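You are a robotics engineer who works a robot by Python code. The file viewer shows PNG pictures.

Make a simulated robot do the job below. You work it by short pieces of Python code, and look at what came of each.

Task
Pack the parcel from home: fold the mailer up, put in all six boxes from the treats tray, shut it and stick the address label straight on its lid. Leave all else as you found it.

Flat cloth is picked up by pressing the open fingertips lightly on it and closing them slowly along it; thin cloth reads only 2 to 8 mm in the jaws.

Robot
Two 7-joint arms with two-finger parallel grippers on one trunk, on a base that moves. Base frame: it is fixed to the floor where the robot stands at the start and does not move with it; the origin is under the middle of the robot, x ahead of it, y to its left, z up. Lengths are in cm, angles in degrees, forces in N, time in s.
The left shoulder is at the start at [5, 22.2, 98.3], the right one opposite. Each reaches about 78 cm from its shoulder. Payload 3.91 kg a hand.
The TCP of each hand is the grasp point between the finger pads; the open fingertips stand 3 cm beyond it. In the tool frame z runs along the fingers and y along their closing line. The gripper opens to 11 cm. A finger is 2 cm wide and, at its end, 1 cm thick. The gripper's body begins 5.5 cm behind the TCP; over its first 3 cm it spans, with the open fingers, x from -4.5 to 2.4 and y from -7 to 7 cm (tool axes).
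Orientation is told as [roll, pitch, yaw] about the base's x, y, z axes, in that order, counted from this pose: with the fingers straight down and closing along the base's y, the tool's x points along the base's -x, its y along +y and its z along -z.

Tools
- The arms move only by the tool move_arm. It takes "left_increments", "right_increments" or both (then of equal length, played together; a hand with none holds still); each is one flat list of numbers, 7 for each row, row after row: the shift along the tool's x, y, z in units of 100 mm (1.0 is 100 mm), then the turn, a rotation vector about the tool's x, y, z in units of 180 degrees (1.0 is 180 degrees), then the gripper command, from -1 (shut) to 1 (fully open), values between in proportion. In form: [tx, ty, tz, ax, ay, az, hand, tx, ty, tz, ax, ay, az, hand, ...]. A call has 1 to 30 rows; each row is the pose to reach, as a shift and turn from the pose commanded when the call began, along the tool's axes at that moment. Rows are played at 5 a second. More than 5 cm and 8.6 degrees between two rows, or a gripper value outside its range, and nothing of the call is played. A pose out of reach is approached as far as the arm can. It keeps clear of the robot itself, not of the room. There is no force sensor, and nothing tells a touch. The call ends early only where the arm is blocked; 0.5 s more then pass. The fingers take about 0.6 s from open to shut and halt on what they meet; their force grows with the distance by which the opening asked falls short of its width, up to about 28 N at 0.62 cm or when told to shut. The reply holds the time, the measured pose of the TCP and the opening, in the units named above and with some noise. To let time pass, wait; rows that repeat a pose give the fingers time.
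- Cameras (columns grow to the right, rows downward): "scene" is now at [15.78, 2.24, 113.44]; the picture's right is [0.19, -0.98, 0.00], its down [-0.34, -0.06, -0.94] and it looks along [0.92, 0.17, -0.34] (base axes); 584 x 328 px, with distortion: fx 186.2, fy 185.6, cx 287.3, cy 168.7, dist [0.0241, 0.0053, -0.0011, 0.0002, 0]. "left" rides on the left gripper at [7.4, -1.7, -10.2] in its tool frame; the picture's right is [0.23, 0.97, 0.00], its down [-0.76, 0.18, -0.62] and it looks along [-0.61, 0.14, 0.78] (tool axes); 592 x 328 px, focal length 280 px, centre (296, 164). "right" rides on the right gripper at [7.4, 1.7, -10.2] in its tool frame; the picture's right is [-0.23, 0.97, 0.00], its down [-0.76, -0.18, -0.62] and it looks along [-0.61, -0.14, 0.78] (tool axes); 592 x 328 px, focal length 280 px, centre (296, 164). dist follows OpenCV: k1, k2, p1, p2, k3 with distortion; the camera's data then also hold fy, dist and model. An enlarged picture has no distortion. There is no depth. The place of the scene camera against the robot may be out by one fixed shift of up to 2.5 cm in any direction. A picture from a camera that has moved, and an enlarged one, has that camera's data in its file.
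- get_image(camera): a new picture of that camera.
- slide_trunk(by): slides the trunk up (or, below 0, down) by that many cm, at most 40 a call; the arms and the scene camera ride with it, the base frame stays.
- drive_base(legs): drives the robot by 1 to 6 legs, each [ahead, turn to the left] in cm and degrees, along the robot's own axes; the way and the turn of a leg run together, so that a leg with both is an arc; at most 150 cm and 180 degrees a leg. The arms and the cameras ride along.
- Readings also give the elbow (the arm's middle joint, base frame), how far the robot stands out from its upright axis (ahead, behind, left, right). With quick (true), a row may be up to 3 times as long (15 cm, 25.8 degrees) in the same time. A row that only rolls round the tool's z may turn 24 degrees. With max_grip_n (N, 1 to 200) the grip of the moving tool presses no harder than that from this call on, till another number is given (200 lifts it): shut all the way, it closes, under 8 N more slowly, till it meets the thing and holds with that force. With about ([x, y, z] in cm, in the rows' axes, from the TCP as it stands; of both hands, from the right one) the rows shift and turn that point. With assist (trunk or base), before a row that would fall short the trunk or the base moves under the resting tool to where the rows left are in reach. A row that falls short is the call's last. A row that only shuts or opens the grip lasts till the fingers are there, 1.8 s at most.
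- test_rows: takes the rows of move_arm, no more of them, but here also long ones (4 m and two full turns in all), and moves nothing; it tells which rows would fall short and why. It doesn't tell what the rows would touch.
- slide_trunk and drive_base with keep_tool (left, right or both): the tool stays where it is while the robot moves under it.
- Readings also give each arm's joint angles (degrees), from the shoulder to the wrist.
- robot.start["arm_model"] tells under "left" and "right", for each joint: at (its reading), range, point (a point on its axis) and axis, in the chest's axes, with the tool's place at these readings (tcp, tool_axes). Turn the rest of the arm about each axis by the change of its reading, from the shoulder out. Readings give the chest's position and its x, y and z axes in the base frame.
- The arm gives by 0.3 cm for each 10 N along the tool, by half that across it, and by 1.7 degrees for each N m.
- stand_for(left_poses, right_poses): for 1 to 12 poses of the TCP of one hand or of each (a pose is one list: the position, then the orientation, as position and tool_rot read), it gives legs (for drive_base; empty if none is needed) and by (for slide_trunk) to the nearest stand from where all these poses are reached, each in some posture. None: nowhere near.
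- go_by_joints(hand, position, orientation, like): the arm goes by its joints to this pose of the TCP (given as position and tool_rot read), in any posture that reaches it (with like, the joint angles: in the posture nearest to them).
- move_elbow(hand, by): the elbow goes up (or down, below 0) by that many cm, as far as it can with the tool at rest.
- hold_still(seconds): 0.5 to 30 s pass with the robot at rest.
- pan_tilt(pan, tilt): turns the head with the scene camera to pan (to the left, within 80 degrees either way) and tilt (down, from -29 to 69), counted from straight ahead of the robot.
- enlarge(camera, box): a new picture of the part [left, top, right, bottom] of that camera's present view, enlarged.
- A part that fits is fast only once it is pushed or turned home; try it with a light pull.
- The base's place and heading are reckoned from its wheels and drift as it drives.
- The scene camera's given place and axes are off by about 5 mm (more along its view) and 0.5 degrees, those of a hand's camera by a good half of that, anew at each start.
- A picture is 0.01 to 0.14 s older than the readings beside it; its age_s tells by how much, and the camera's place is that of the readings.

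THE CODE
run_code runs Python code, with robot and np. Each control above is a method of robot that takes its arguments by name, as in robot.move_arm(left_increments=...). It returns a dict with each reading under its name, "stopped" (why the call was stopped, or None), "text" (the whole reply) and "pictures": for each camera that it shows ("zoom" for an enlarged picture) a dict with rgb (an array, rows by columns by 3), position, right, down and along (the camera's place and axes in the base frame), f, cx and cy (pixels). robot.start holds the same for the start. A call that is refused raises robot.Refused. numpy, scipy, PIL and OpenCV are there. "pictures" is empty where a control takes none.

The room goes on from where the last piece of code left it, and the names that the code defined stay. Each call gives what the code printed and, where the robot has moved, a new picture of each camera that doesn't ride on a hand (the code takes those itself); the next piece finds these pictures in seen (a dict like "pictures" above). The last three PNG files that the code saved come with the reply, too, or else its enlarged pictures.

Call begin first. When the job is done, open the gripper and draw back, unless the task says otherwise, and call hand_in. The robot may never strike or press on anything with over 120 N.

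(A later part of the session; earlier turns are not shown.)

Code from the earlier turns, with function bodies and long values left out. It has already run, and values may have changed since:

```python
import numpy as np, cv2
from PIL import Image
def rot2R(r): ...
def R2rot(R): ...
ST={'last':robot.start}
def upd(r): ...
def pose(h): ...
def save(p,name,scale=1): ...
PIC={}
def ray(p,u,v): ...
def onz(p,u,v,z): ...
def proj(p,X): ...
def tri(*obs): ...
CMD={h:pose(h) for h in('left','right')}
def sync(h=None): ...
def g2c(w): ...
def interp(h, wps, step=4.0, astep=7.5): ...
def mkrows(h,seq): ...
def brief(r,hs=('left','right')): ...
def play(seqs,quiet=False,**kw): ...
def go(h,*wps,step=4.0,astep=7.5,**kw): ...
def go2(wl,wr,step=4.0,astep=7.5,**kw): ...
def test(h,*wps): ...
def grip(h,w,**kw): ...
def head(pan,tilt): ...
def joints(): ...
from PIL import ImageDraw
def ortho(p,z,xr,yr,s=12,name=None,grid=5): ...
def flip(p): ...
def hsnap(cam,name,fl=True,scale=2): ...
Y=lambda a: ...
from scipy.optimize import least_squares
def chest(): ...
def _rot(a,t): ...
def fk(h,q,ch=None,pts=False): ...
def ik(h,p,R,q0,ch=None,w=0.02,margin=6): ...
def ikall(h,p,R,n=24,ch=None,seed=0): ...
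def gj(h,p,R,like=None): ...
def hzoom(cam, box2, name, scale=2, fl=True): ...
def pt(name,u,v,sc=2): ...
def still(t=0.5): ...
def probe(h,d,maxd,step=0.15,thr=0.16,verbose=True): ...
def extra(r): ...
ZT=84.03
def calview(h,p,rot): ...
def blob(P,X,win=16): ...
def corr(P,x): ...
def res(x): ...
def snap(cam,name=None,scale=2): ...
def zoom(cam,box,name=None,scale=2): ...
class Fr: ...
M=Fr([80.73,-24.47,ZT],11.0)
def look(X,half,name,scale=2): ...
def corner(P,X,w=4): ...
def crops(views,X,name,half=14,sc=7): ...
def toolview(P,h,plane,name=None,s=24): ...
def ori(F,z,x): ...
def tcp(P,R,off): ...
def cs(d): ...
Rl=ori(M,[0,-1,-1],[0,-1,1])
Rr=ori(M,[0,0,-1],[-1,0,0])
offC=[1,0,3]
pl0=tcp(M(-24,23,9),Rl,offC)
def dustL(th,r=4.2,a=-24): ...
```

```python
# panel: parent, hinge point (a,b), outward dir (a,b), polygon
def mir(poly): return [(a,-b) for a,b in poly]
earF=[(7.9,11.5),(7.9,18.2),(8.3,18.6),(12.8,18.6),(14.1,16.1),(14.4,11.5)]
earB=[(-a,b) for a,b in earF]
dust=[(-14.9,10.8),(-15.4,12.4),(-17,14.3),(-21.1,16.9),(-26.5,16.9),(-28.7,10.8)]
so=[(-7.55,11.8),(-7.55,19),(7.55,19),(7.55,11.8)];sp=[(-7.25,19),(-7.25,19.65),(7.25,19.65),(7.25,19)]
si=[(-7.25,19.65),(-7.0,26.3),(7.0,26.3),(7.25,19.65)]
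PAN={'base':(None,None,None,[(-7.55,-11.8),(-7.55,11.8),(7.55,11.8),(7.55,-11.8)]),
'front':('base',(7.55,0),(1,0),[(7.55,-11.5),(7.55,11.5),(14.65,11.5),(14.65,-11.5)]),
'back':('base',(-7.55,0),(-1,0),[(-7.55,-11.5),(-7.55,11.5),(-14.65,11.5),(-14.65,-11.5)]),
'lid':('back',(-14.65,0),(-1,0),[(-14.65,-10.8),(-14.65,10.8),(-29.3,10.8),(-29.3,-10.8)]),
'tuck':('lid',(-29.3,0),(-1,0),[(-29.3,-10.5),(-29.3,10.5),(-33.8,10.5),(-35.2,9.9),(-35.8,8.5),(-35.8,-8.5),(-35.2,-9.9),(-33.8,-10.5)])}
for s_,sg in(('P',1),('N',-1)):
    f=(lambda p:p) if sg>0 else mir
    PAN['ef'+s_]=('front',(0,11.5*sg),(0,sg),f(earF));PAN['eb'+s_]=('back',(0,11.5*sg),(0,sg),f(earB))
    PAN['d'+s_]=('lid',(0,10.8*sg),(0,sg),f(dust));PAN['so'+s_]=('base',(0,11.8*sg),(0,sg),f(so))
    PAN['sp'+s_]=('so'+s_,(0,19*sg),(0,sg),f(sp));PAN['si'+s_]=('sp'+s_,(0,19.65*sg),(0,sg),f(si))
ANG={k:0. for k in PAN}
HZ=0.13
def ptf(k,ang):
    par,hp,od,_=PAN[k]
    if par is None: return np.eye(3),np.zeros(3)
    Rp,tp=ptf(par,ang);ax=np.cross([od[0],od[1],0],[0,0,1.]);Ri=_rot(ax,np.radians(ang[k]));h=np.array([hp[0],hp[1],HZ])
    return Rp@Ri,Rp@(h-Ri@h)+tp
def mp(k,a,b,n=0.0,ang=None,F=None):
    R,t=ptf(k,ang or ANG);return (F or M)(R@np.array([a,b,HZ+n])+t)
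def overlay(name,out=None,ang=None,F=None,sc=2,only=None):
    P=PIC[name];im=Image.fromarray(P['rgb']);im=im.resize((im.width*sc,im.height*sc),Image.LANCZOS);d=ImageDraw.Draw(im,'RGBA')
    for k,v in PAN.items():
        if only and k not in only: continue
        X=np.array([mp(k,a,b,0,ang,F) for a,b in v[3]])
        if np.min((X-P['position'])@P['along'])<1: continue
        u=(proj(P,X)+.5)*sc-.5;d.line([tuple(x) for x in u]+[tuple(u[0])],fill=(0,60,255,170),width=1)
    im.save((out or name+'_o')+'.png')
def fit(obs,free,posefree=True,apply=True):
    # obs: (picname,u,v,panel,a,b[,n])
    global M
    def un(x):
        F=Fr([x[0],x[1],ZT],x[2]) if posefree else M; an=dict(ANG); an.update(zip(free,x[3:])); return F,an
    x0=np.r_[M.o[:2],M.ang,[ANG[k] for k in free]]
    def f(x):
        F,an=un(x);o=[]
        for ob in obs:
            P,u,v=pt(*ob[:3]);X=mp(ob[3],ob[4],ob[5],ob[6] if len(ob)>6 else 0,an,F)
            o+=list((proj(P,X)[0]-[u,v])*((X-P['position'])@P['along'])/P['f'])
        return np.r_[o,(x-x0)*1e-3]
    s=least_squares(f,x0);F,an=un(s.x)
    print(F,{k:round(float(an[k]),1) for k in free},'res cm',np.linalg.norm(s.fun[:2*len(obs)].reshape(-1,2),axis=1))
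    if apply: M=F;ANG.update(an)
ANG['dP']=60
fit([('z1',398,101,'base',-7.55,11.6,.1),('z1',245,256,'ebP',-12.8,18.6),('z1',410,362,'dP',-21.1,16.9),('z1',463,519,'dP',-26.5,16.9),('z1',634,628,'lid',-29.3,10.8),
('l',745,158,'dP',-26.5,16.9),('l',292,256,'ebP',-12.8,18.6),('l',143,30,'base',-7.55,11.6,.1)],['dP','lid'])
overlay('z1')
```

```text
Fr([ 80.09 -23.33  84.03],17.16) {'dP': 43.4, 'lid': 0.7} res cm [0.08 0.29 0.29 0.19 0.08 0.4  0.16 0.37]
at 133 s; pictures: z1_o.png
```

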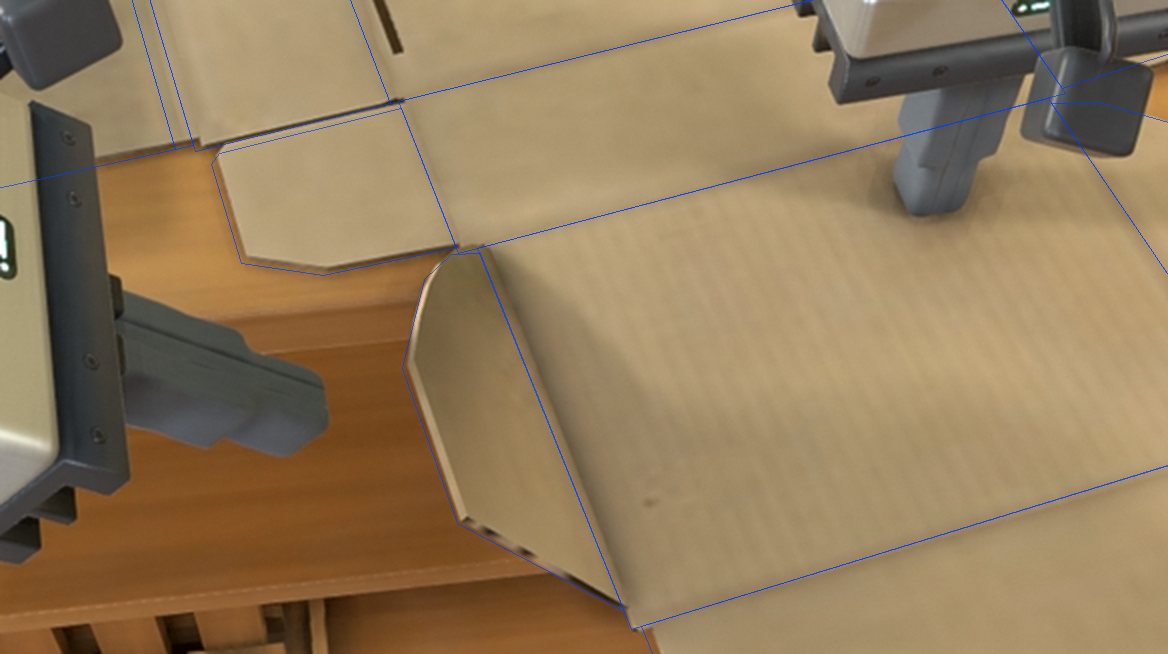

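```python
fit([('z',398,103,'base',-7.55,11.6,.1),('z',507,325,'dP',-21.1,16.9),('z',560,463,'dP',-26.5,16.9),('z',636,626,'lid',-29.3,10.8)],['dP'],posefree=False,apply=False)
def settle(*hs,t=0.8):
    still(t)
    for h in hs: sync(h)
Rr=ori(M,[0,0,-1],[-1,0,0])
go('right',(pose('right')[0]+[0,0,3],None));settle('left','right')
go('right',(M(-17.0,-5,5),Rr,g2c(9.5)),(None,None,None,3));settle('right')
go('right',(M(-17.0,-5,3.0),Rr,None,4));still();print(M.inv(pose('right')[0]))
Rl=ori(M,[0,-1,-1],[0,-1,1])
go('left',(dustL(35),Rl),*[(dustL(t,4.4),Rl) for t in range(50,141,10)],step=1.0);still()
look(M(-22,8,3),18,'z')
go('left',(tcp(M(-24,12,8),Rl,offC),Rl),(tcp(M(-24,17,8),Rl,offC),Rl),step=1.0);still(1.5)
look(M(-22,8,3),18,'z1'); hsnap('left','l',False)
```

```text
Fr([ 80.09 -23.33  84.03],17.16) {'dP': 77.3} res cm [0.16 0.58 0.1  0.26]
r [65.0, -33.25, 90.32] [-0.1, 0.1, 10.9] o=0.0 t=133.2 err [[0.2, -0.4, 0.09]]
r [65.34, -32.94, 89.18] [-0.3, -0.2, 17.1] o=9.5 t=134.8 err [[0.02, 0.18, 0.15]]
r [65.26, -32.89, 87.31] [0.1, 0.0, 17.1] o=9.5 t=136.7 err [[-0.06, 0.23, 0.28]]
[-16.99  -4.76   3.28]
l [54.16, -20.51, 88.57] [0.1, 45.0, 107.2] o=0.0 t=141.1 err [[0.03, 0.1, 0.2]]
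l [51.35, -11.46, 93.32] [0.2, 45.2, 107.1] o=0.0 t=144.4 err [[0.05, 0.01, -0.12]]
at 146 s; pictures: scene, z.png, z1.png, l.png
```

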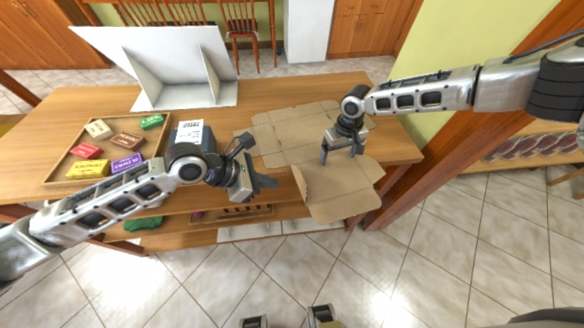

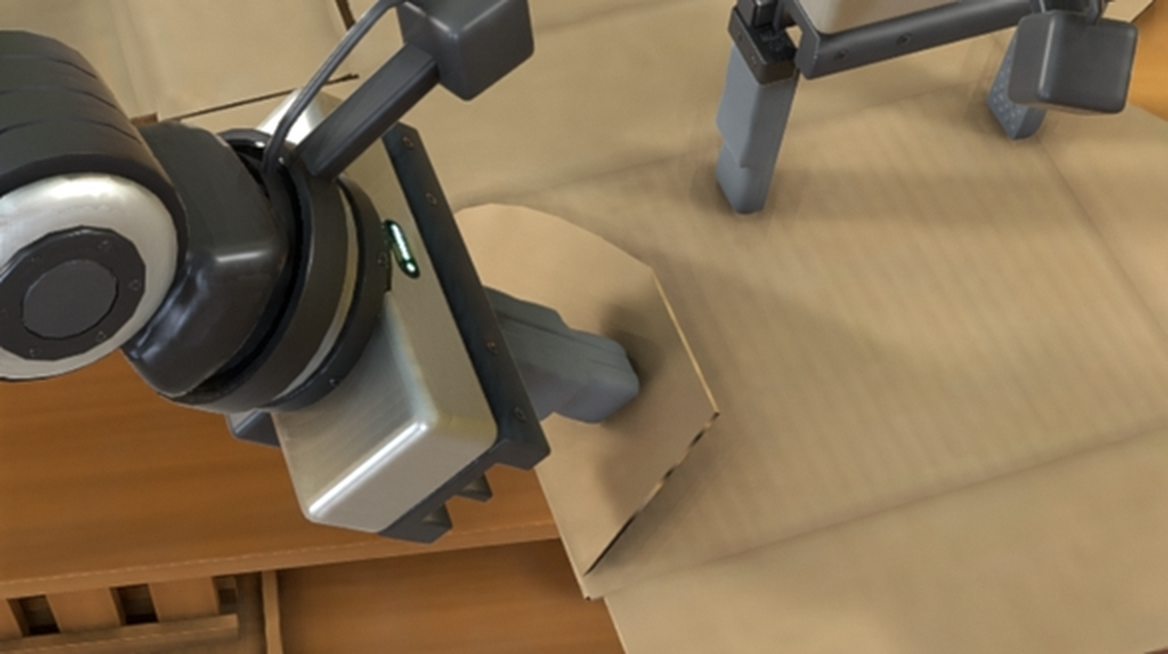

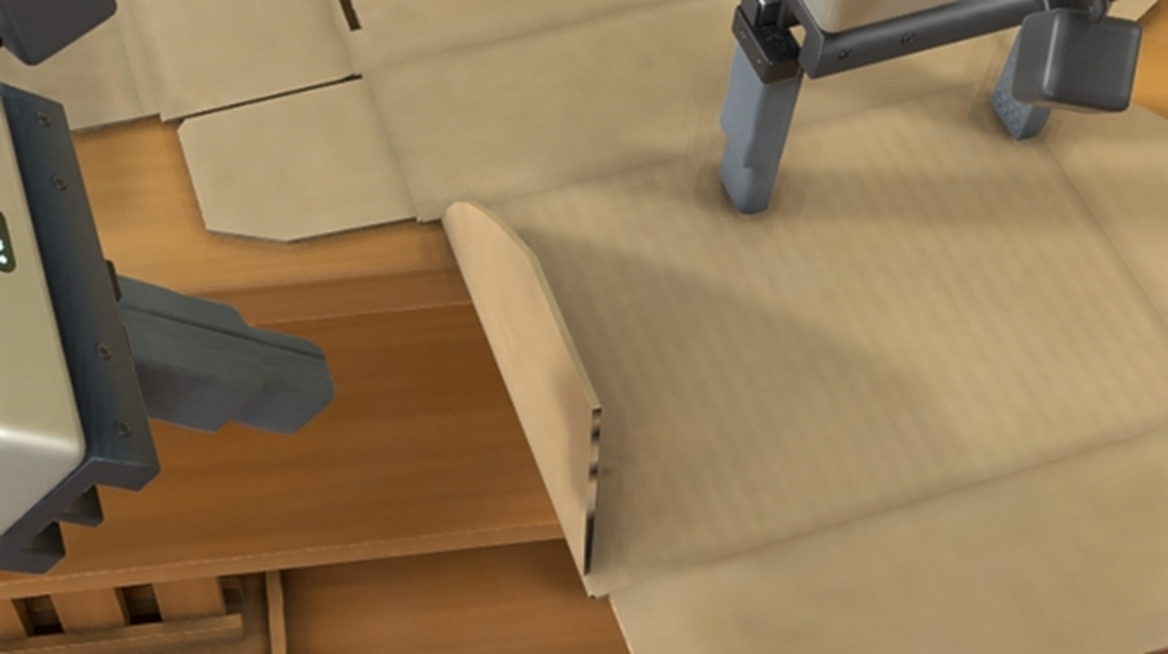

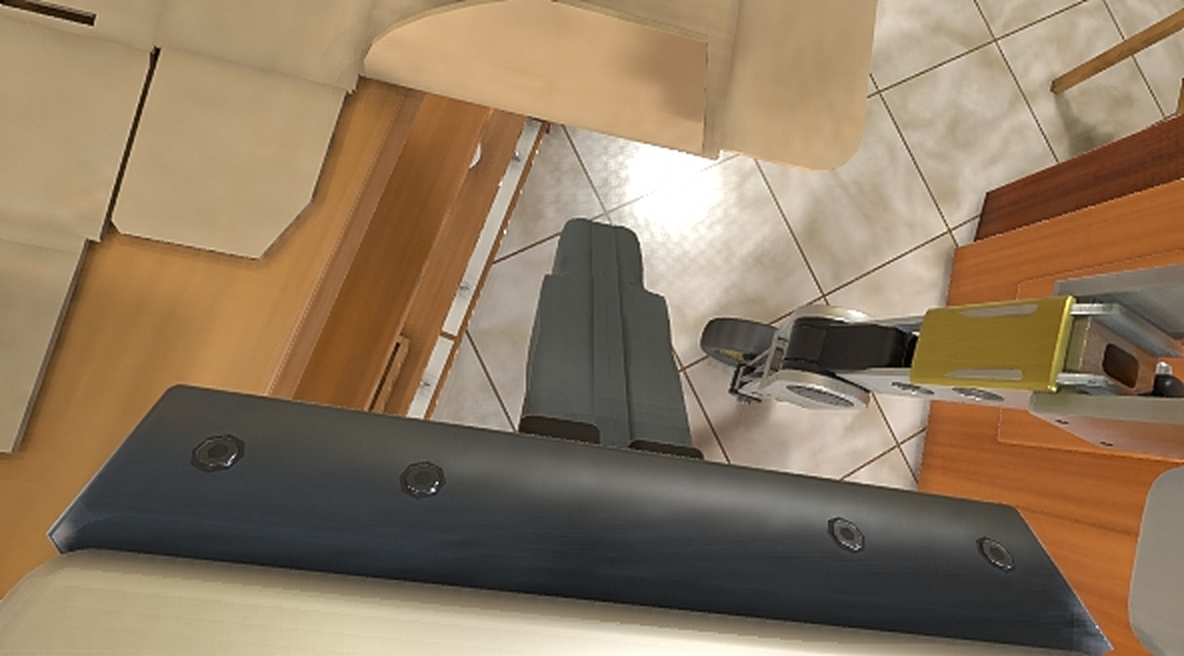

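```python
ANG['dP']=130
fit([('z',652,268,'dP',-21.1,16.9),('z',718,412,'dP',-26.5,16.9),('z',591,598,'lid',-29.3,10.8),('z',355,76,'base',-7.55,11.6,.1)],['dP'],apply=False)
fit([('z1',540,272,'dP',-21.1,16.9),('z1',599,408,'dP',-26.5,16.9),('z1',594,597,'lid',-29.3,10.8),('z1',358,76,'base',-7.55,11.6,.1),('l',707,42,'dP',-26.5,16.9),('l',718,158,'lid',-29.3,10.8),('l',156,48,'base',-7.55,11.6,.1)],['dP','lid'])
```

```text
Fr([ 80.18 -23.58  84.03],17.26) {'dP': 142.6} res cm [0.09 0.04 0.06 0.03]
Fr([ 80.25 -23.36  84.03],17.40) {'dP': 98.1, 'lid': -1.3} res cm [0.26 0.35 0.24 0.16 0.4  0.18 0.26]
at 146 s; pictures: none, as the robot has not moved
```

```python
Rv=ori(M,[0,0,-1],[-1,0,0])
def unf(th,r=4.6,a=-24.5):
    c,s=cs(th); return tcp(M(a,10.8+r*c,0.1+r*s+0.0),Rv,[0,1.0,3])
go('left',(M(a:=-25,17,14),Y(107)),(M(-25,15,14),Rv),(M(-24.5,8.2,12),Rv));settle('left')
look(M(-22,8,3),18,'z')
go('left',(M(-24.5,8.2,7.5),Rv),*[(unf(t),Rv) for t in (90,80,70,60)],step=1.0);still()
look(M(-22,8,3),18,'z1')
go('left',(unf(90),Rv),(M(-24.5,8.2,7.5),Rv),step=1.0);still(1)
look(M(-22,8,3),18,'z2')
```

```text
l [54.68, -22.79, 96.17] [-0.4, -0.3, 17.4] o=0.0 t=151.0 err [[0.26, 0.07, 0.14]]
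l [53.3, -19.4, 90.95] [0.2, 0.4, 17.3] o=0.0 t=154.3 err [[0.05, -0.26, -0.16]]
l [54.37, -22.94, 91.45] [0.3, 0.4, 17.5] o=0.0 t=156.1 err [[-0.05, -0.08, -0.08]]
at 157 s; pictures: scene, z.png, z1.png, z2.png
```

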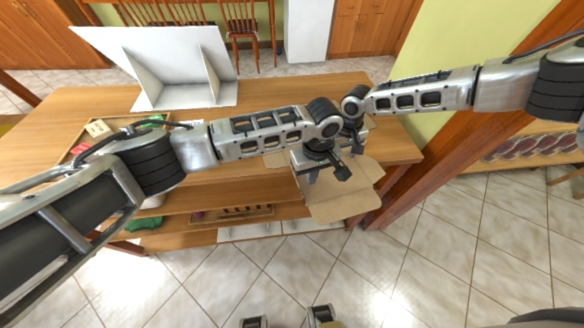

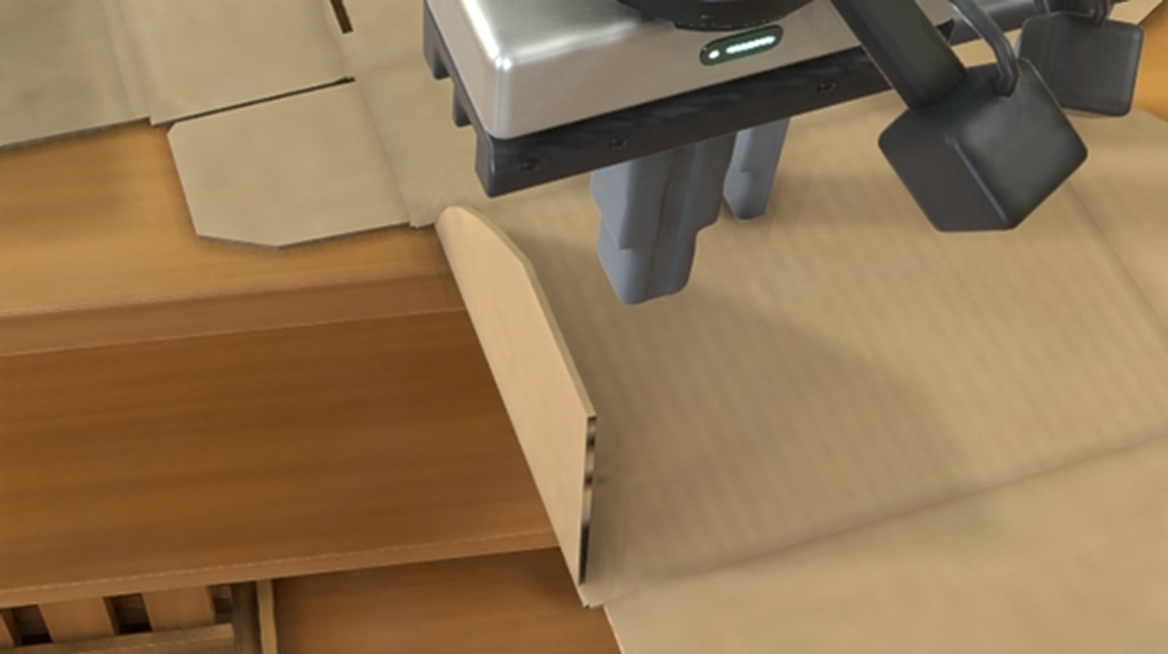

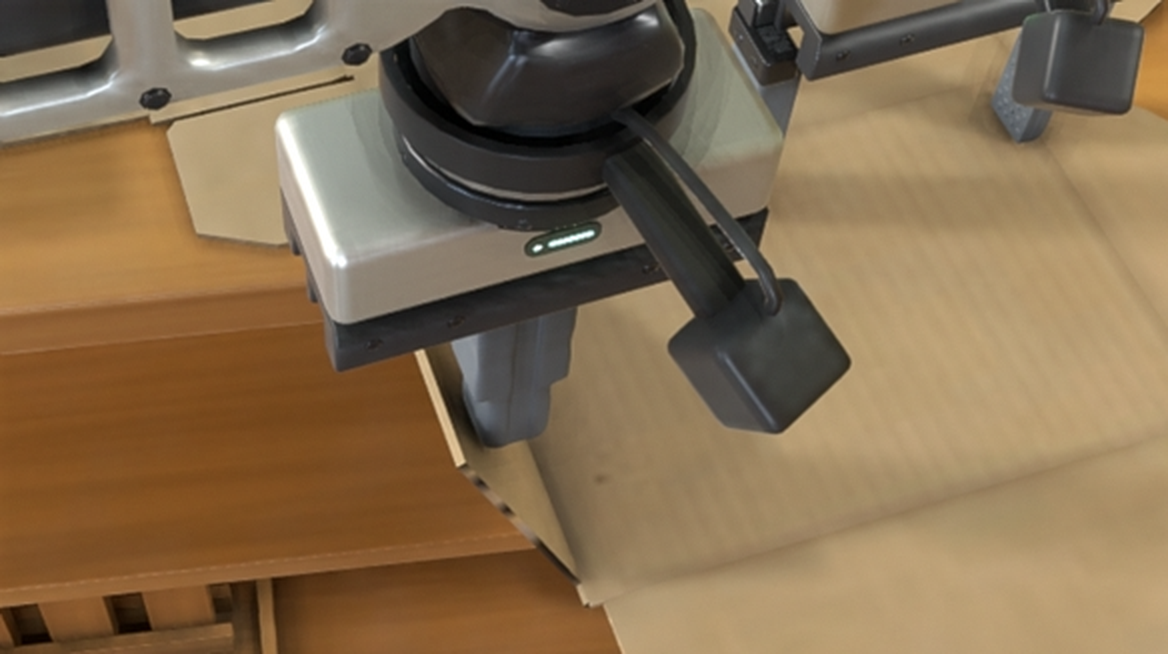

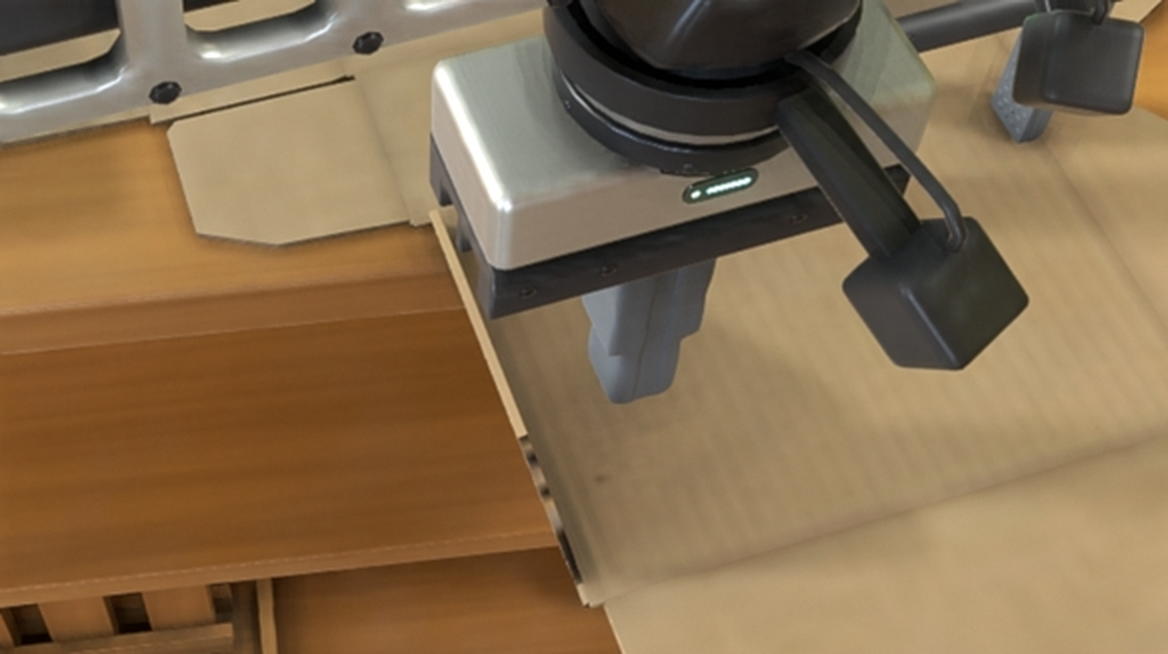

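```python
for n,u,v,cu,cv_ in(('z',594,416,591,605),('z1',460,465,590,605),('z2',524,437,590,605)):
    fit([(n,u,v,'dP',-26.5,16.9),(n,cu,cv_,'lid',-29.3,10.8),(n,350,78,'base',-7.55,11.6,.1)],['dP'],apply=False)
go('left',*[(unf(t,4.6,-23.5),Rv) for t in range(80,-1,-10)],(unf(0,4.6,-23.5)+[0,0,-0.2],Rv),step=1.0);still()
look(M(-22,8,3),18,'z1')
go('left',(M(-23.5,14,4.5),Rv),(M(-23.5,10,8),Rv),(M(-23.5,10,13),Rv),(M(-25,24,15),Rv),step=2.0);still(1)
look(M(-22,8,3),18,'z2')
```

```text
Fr([ 80.51 -23.38  84.03],17.81) {'dP': 96.4} res cm [0.15 0.03 0.14]
Fr([ 80.46 -23.47  84.03],17.44) {'dP': 59.8} res cm [0.21 0.08 0.19]
Fr([ 80.46 -23.43  84.03],17.60) {'dP': 77.7} res cm [0.18 0.03 0.18]
l [53.64, -16.76, 87.09] [0.0, 0.1, 17.5] o=0.0 t=159.9 err [[0.12, -0.12, 0.16]]
l [49.19, -8.13, 98.83] [0.2, 0.4, 17.4] o=0.0 t=163.8 err [[-0.03, -0.2, -0.2]]
at 165 s; pictures: scene, z1.png, z2.png
```

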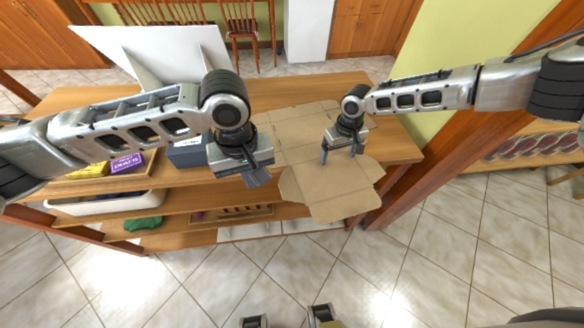

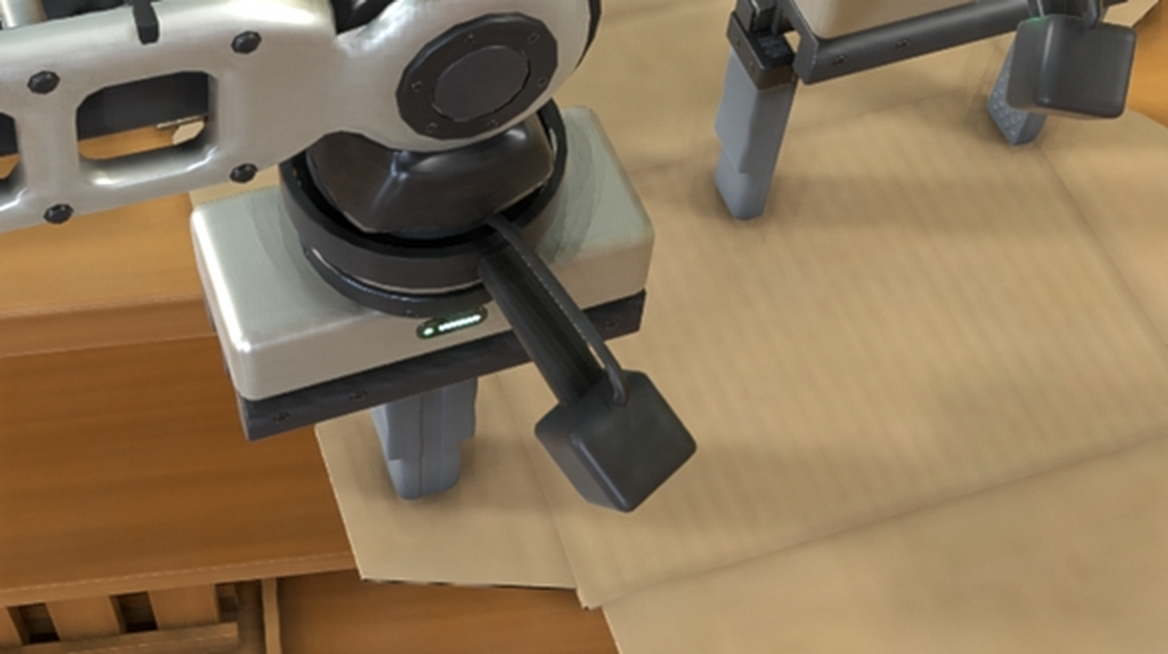

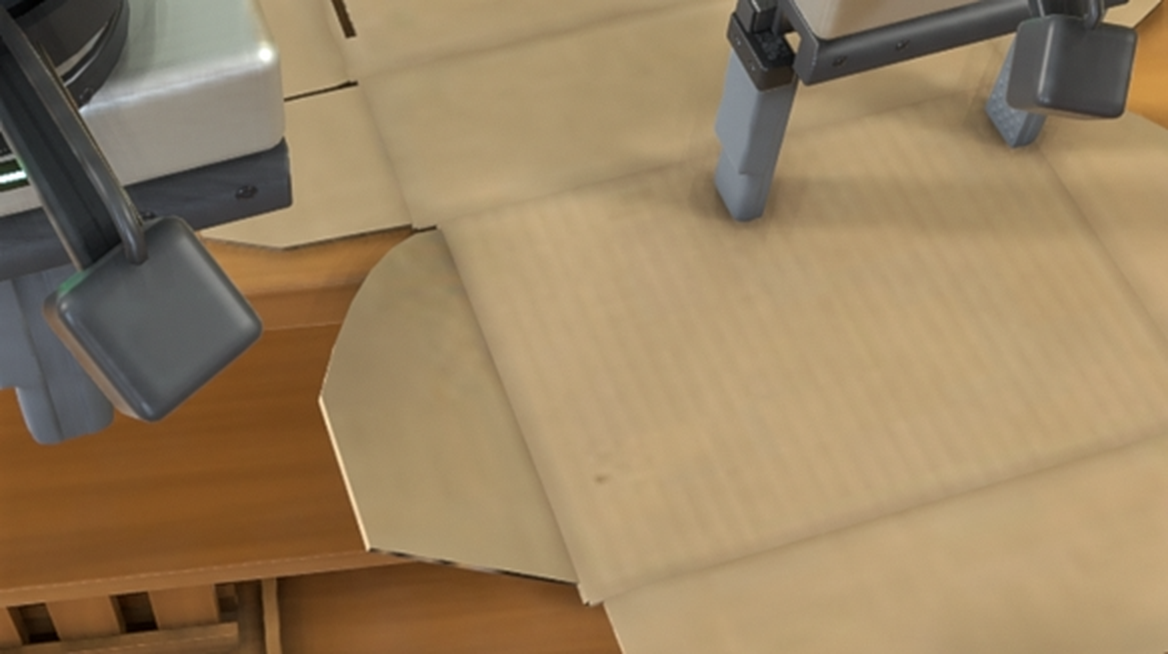

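```python
ANG['dP']=10
fit([('z1',361,579,'dP',-26.5,16.9),('z1',590,607,'lid',-29.3,10.8),('z1',316,428,'dP',-21.1,16.9)],['dP'],apply=False)
fit([('z2',368,550,'dP',-26.5,16.9),('z2',321,400,'dP',-21.1,16.9),('z2',590,603,'lid',-29.3,10.8),('z2',353,83,'base',-7.55,11.6,.1)],['dP'])
```

```text
Fr([ 80.27 -23.53  84.03],17.26) {'dP': 2.3} res cm [0.12 0.11 0.02]
Fr([ 80.39 -23.49  84.03],17.30) {'dP': 17.0} res cm [0.15 0.01 0.12 0.14]
at 165 s; pictures: none, as the robot has not moved
```

```python
go('right',(pose('right')[0]+[0,0,12],None),(M(-15,-22,22),None));settle('left','right')
z=look([68,-25,84],45,'z')
T=Fr([60.9,-24,ZT],5.7)
ortho(T.cam(z),0,(-28,40),(-42,38),15,'o',2);overlay('z')
```

```text
r [72.83, -48.51, 105.98] [0.5, 0.1, 17.3] o=9.54 t=167.0 err [[0.21, 0.44, -0.05]]
at 168 s; pictures: scene, z.png, o.png, z_o.png
```

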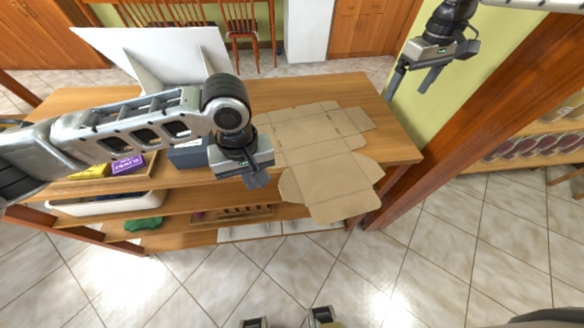

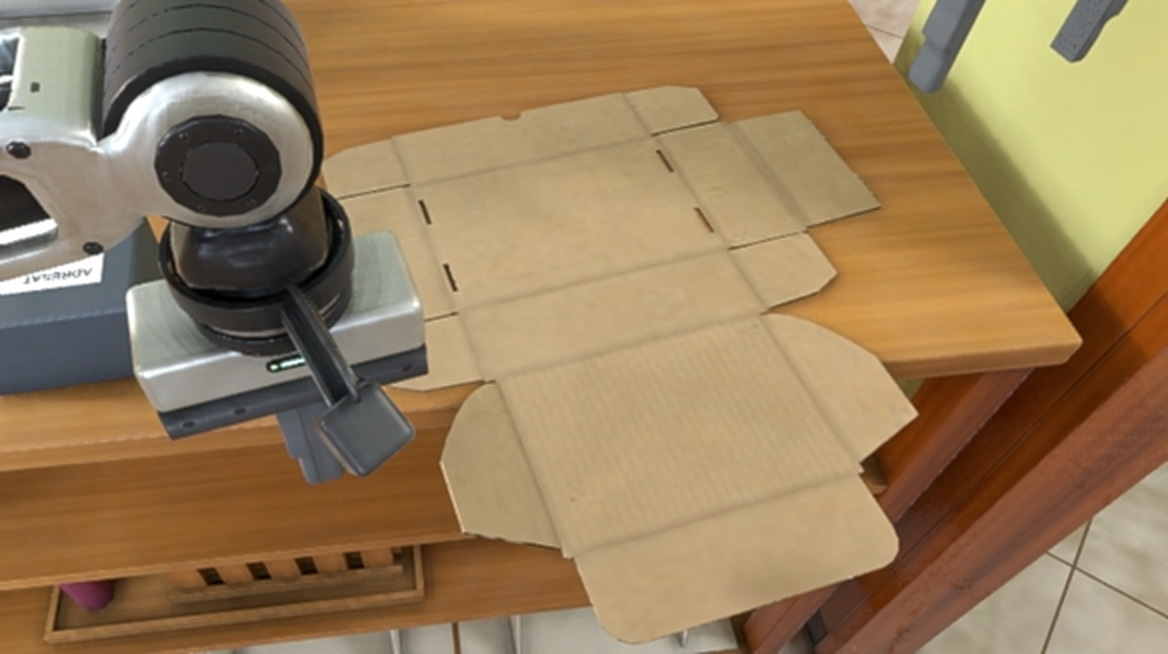

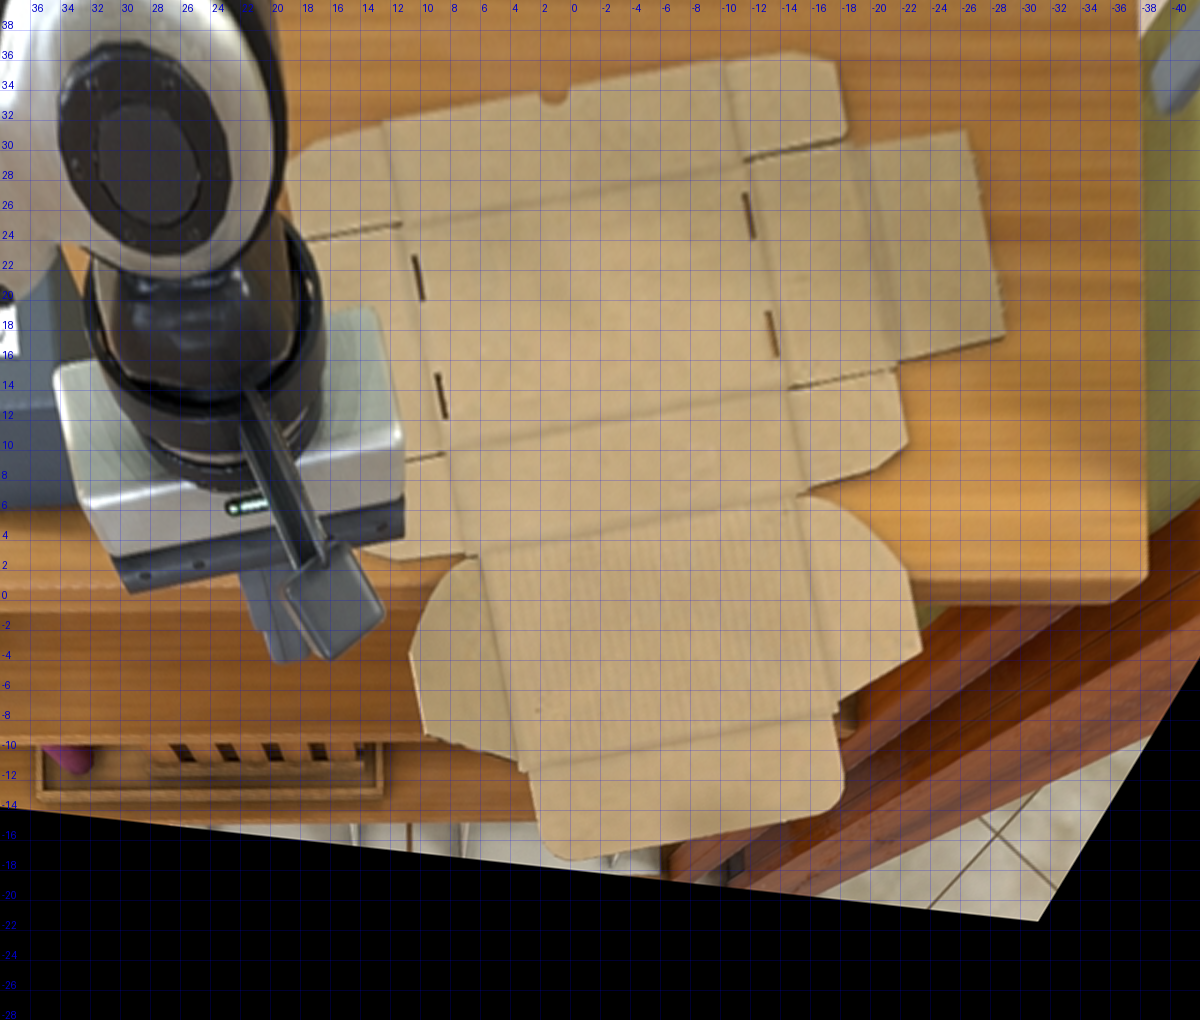

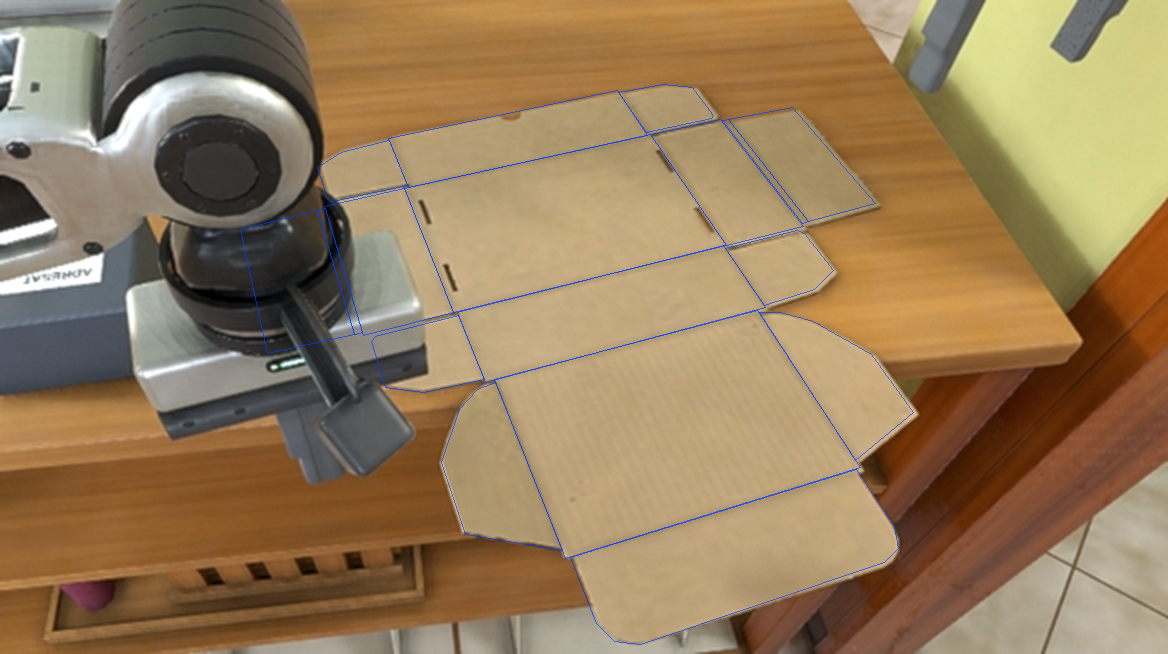

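```python
T=Fr(T(0.9,0,0),6.35)
SLOT=[(-3.98,11.15),(3.98,11.15),(-3.98,-11.15),(3.98,-11.15)]
def slots(P,apply=True):
    global M
    ob=[]
    for a,b in SLOT:
        c=blob(P,M(a,b,0.25))
        if c is not None: ob.append(((a,b),onz(P,c[0],c[1],ZT+0.27)[:2]))
    if len(ob)<2: print('slots not found',len(ob)); return
    A=np.array([o[0] for o in ob]);B=np.array([o[1] for o in ob]);a=A-A.mean(0);b=B-B.mean(0)
    th=np.arctan2((a[:,0]*b[:,1]-a[:,1]*b[:,0]).sum(),(a*b).sum());R=np.array([[np.cos(th),-np.sin(th)],[np.sin(th),np.cos(th)]])
    o=B.mean(0)-R@A.mean(0);F=Fr([o[0],o[1],ZT],M.ang+((np.degrees(th)-M.ang+180)%360-180))
    print(len(ob),F,'inT',T.inv(F.o),round(F.ang-T.ang,1),'res',np.linalg.norm(A@R.T+o-B,axis=1))
    if apply: M=F
def where():
    r=ST['last']
    for h in('left','right'): print(h,'tcp T',T.inv(pose(h)[0]),'elbow T',T.inv(r[h+'_elbow']),r[h+'_joint angles'])
slots(PIC['z'])
def press(h,depth=0.17,z0=3.27):
    # from just above, come down until the reading lags by depth
    p,R=CMD[h]; go(h,([p[0],p[1],ZT+z0+0.5],R),step=2,quiet=True); settle(h,t=0.6)
    p=CMD[h][0]; go(h,([p[0],p[1],ZT+z0-depth],R,None,4),quiet=True); still(0.5)
    print('press',h,'z',round(pose(h)[0][2]-ZT,2),'lag',round(pose(h)[0][2]-CMD[h][0][2],2))
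def drag(h,F1,step=1.2,astep=4):
    global M
    p,R=CMD[h]; loc=M.inv(p); Rl_=M.R.T@R
    n=int(max(np.linalg.norm(F1(loc)-p)/step,abs(F1.ang-M.ang)/astep))+1; w=[]
    for i in range(1,n+1):
        t=i/n;F=Fr(M.o+(F1.o-M.o)*t,M.ang+(F1.ang-M.ang)*t);w.append((F(loc),F.R@Rl_))
    ok=go(h,*w); M=F1; return ok
go('left',(T(-10,30,20),Y(10)))
go('right',(M(-9.5,-3,9),ori(M,[0,0,-1],[-1,0,0])));settle('left','right')
press('right')
drag('right',Fr(T(12.3,1,0),T.ang));still()
z=look(M(-10,0,0),36,'z');slots(z);overlay('z');where()
```

```text
4 Fr([ 80.34 -23.67  84.03],16.49) inT [18.45 -1.81  0.  ] 10.1 res [0.03 0.06 0.11 0.11]
l [48.55, 4.46, 104.19] [-0.4, -0.3, 10.1] o=0.0 t=169.0 err [[0.01, -0.34, 0.16]]
r [71.89, -29.64, 92.83] [-0.1, 0.1, 16.5] o=9.54 t=170.7 err [[-0.19, -0.4, -0.2]]
press right z 3.35 lag 0.25
r [64.35, -25.95, 87.28] [0.0, -0.1, 6.3] o=9.51 t=176.6 err [[-0.08, 0.04, 0.15]]
slots not found 0
left tcp T [-10.03  29.71  20.13] elbow T [-21.68  55.9   34.5 ] [73.7, 48.9, -72.3, 121.9, 83.4, -99.8, 74.0]
right tcp T [ 2.31 -2.31  3.25] elbow T [-13.76 -21.42  36.5 ] [84.7, 26.8, -116.5, 79.4, 90.5, -60.8, 54.4]
at 177 s; pictures: scene, z.png, z_o.png
```

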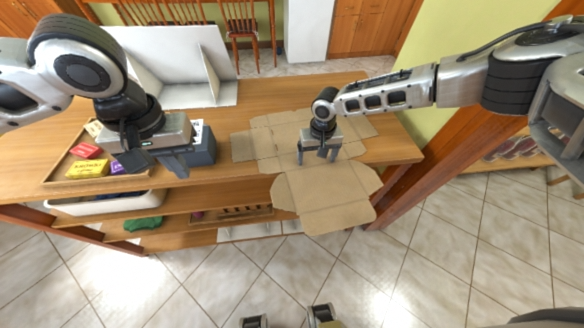

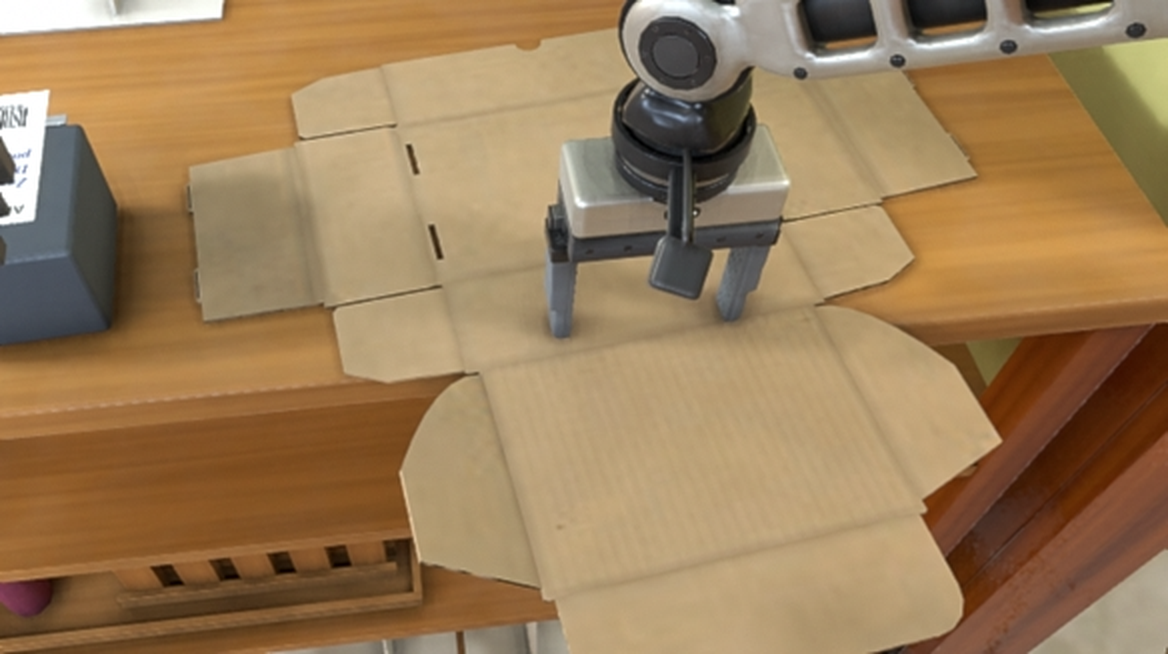

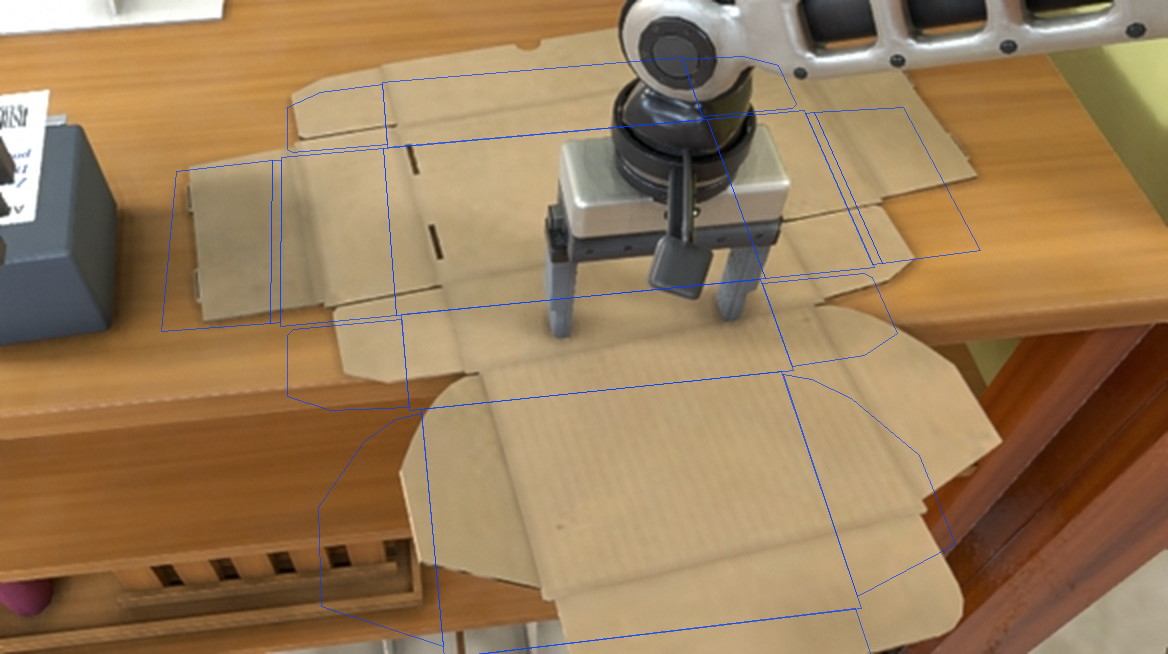

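```python
fit([('z',203,320,'siP',-7,26.3),('z',977,177,'siN',-7,-26.3),('z',438,286,'base',-7.55,11.6,.1),('z',394,126,'base',7.55,11.6,.1),('z',546,599,'lid',-29.3,10.8),('z',926,511,'lid',-29.3,-10.8)],['lid'])
print(T.inv(M.o),M.ang-T.ang)
go('right',(pose('right')[0]+[0,0,2],None));
go('right',(M(-7,-2,5),ori(M,[0,0,-1],[-1,0,0])));settle('right')
press('right',0.45)
drag('right',Fr(T(12.3,1,0),T.ang),step=0.6,astep=2);still()
z=look(M(-10,0,0),36,'z');slots(z);overlay('z');where()
```

```text
Fr([ 77.43 -22.86  84.03],13.15) {'lid': 0.4} res cm [0.29 0.15 0.12 0.2  0.26 0.12]
[15.66 -0.69  0.  ] 6.8004338609919195
r [64.43, -25.87, 89.35] [0.0, 0.2, 6.3] o=9.55 t=177.8 err [[0.08, 0.08, 0.07]]
r [71.14, -25.93, 88.93] [0.2, 0.0, 13.3] o=9.55 t=178.6 err [[0.07, 0.47, -0.1]]
press right z 3.23 lag 0.41
r [67.56, -24.18, 87.27] [0.0, -0.3, 6.4] o=9.5 t=183.9 err [[0.27, -0.08, 0.42]]
2 Fr([ 75.5  -22.22  84.03],10.43) inT [13.81  0.16  0.  ] 4.1 res [0.01 0.01]
left tcp T [-10.02  29.74  20.31] elbow T [-21.31  55.78  34.36] [73.4, 49.0, -72.5, 121.9, 83.1, -99.6, 74.0]
right tcp T [ 5.67 -0.88  3.24] elbow T [-13.03 -18.59  35.34] [82.8, 20.8, -114.6, 67.6, 93.9, -62.1, 47.8]
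at 184 s; pictures: scene, z.png, z_o.png
```

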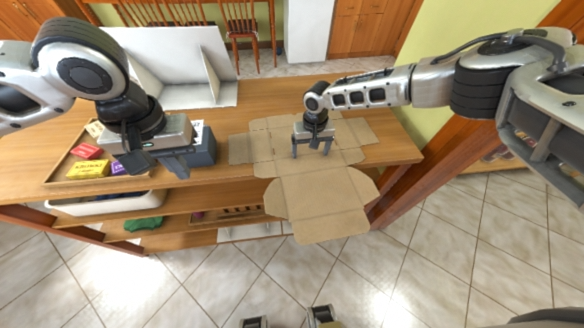

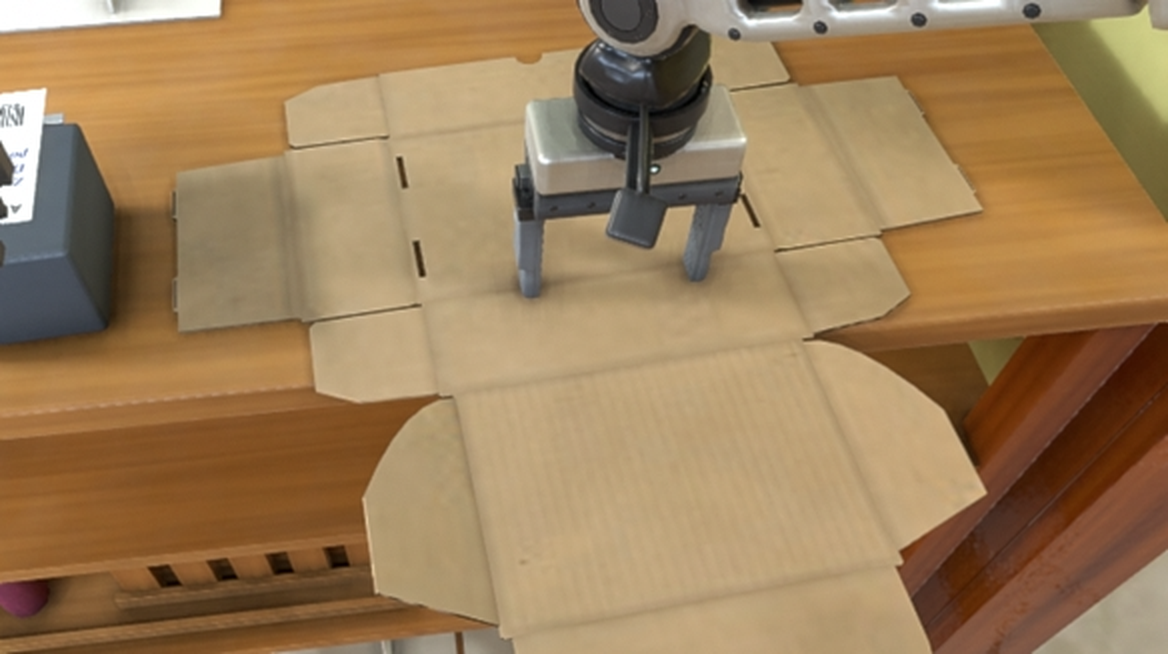

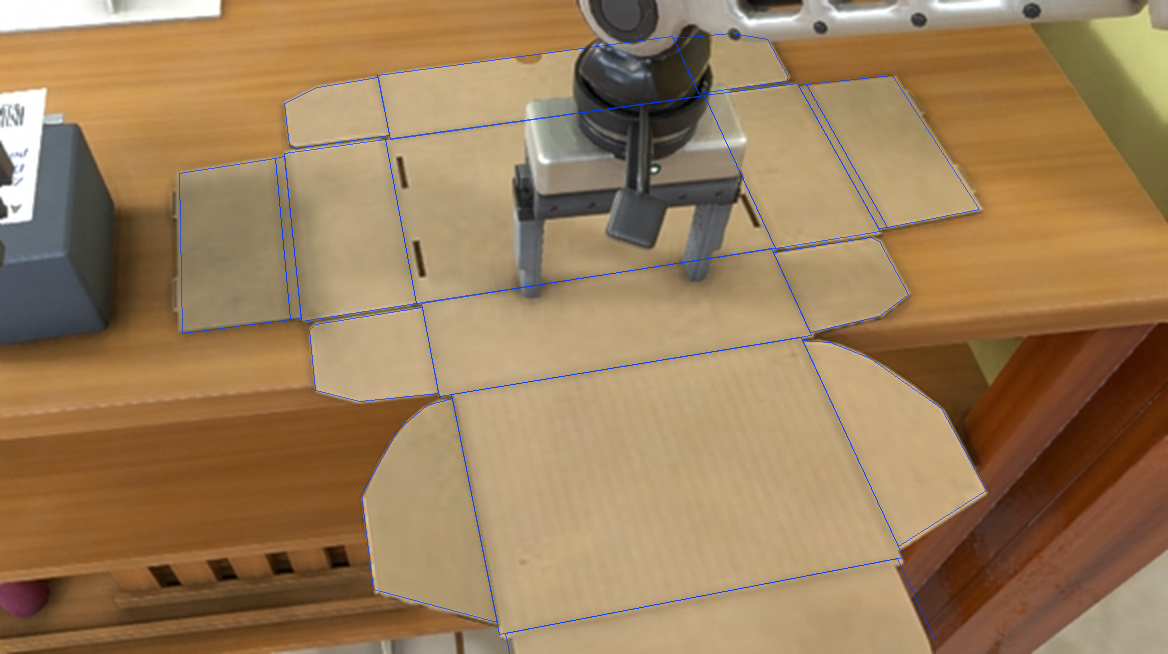

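```python
Mw=Fr(T(12.3,1,0),T.ang)
drag('right',Fr(M.o+(Mw.o-M.o)*2,M.ang+(Mw.ang-M.ang)*2),step=0.6,astep=2);still();M=Mw
z=look(M(-14,0,0),44,'z');slots(z);overlay('z');where();print(M.inv(pose('right')[0]))
```

```text
r [64.2, -21.89, 87.2] [-0.1, -0.3, -1.6] o=9.51 t=186.3 err [[0.28, -0.3, 0.35]]
4 Fr([ 73.68 -21.3   84.03],7.95) inT [12.1   1.28  0.  ] 1.6 res [0.06 0.03 0.17 0.19]
left tcp T [-10.03  29.73  20.32] elbow T [-21.31  55.78  34.36] [73.4, 49.0, -72.5, 121.9, 83.1, -99.6, 74.0]
right tcp T [2.6  1.74 3.17] elbow T [-12.65 -18.35  35.73] [83.6, 20.5, -115.4, 76.0, 90.4, -61.6, 65.3]
[-9.48  0.73  3.17]
at 187 s; pictures: scene, z.png, z_o.png
```

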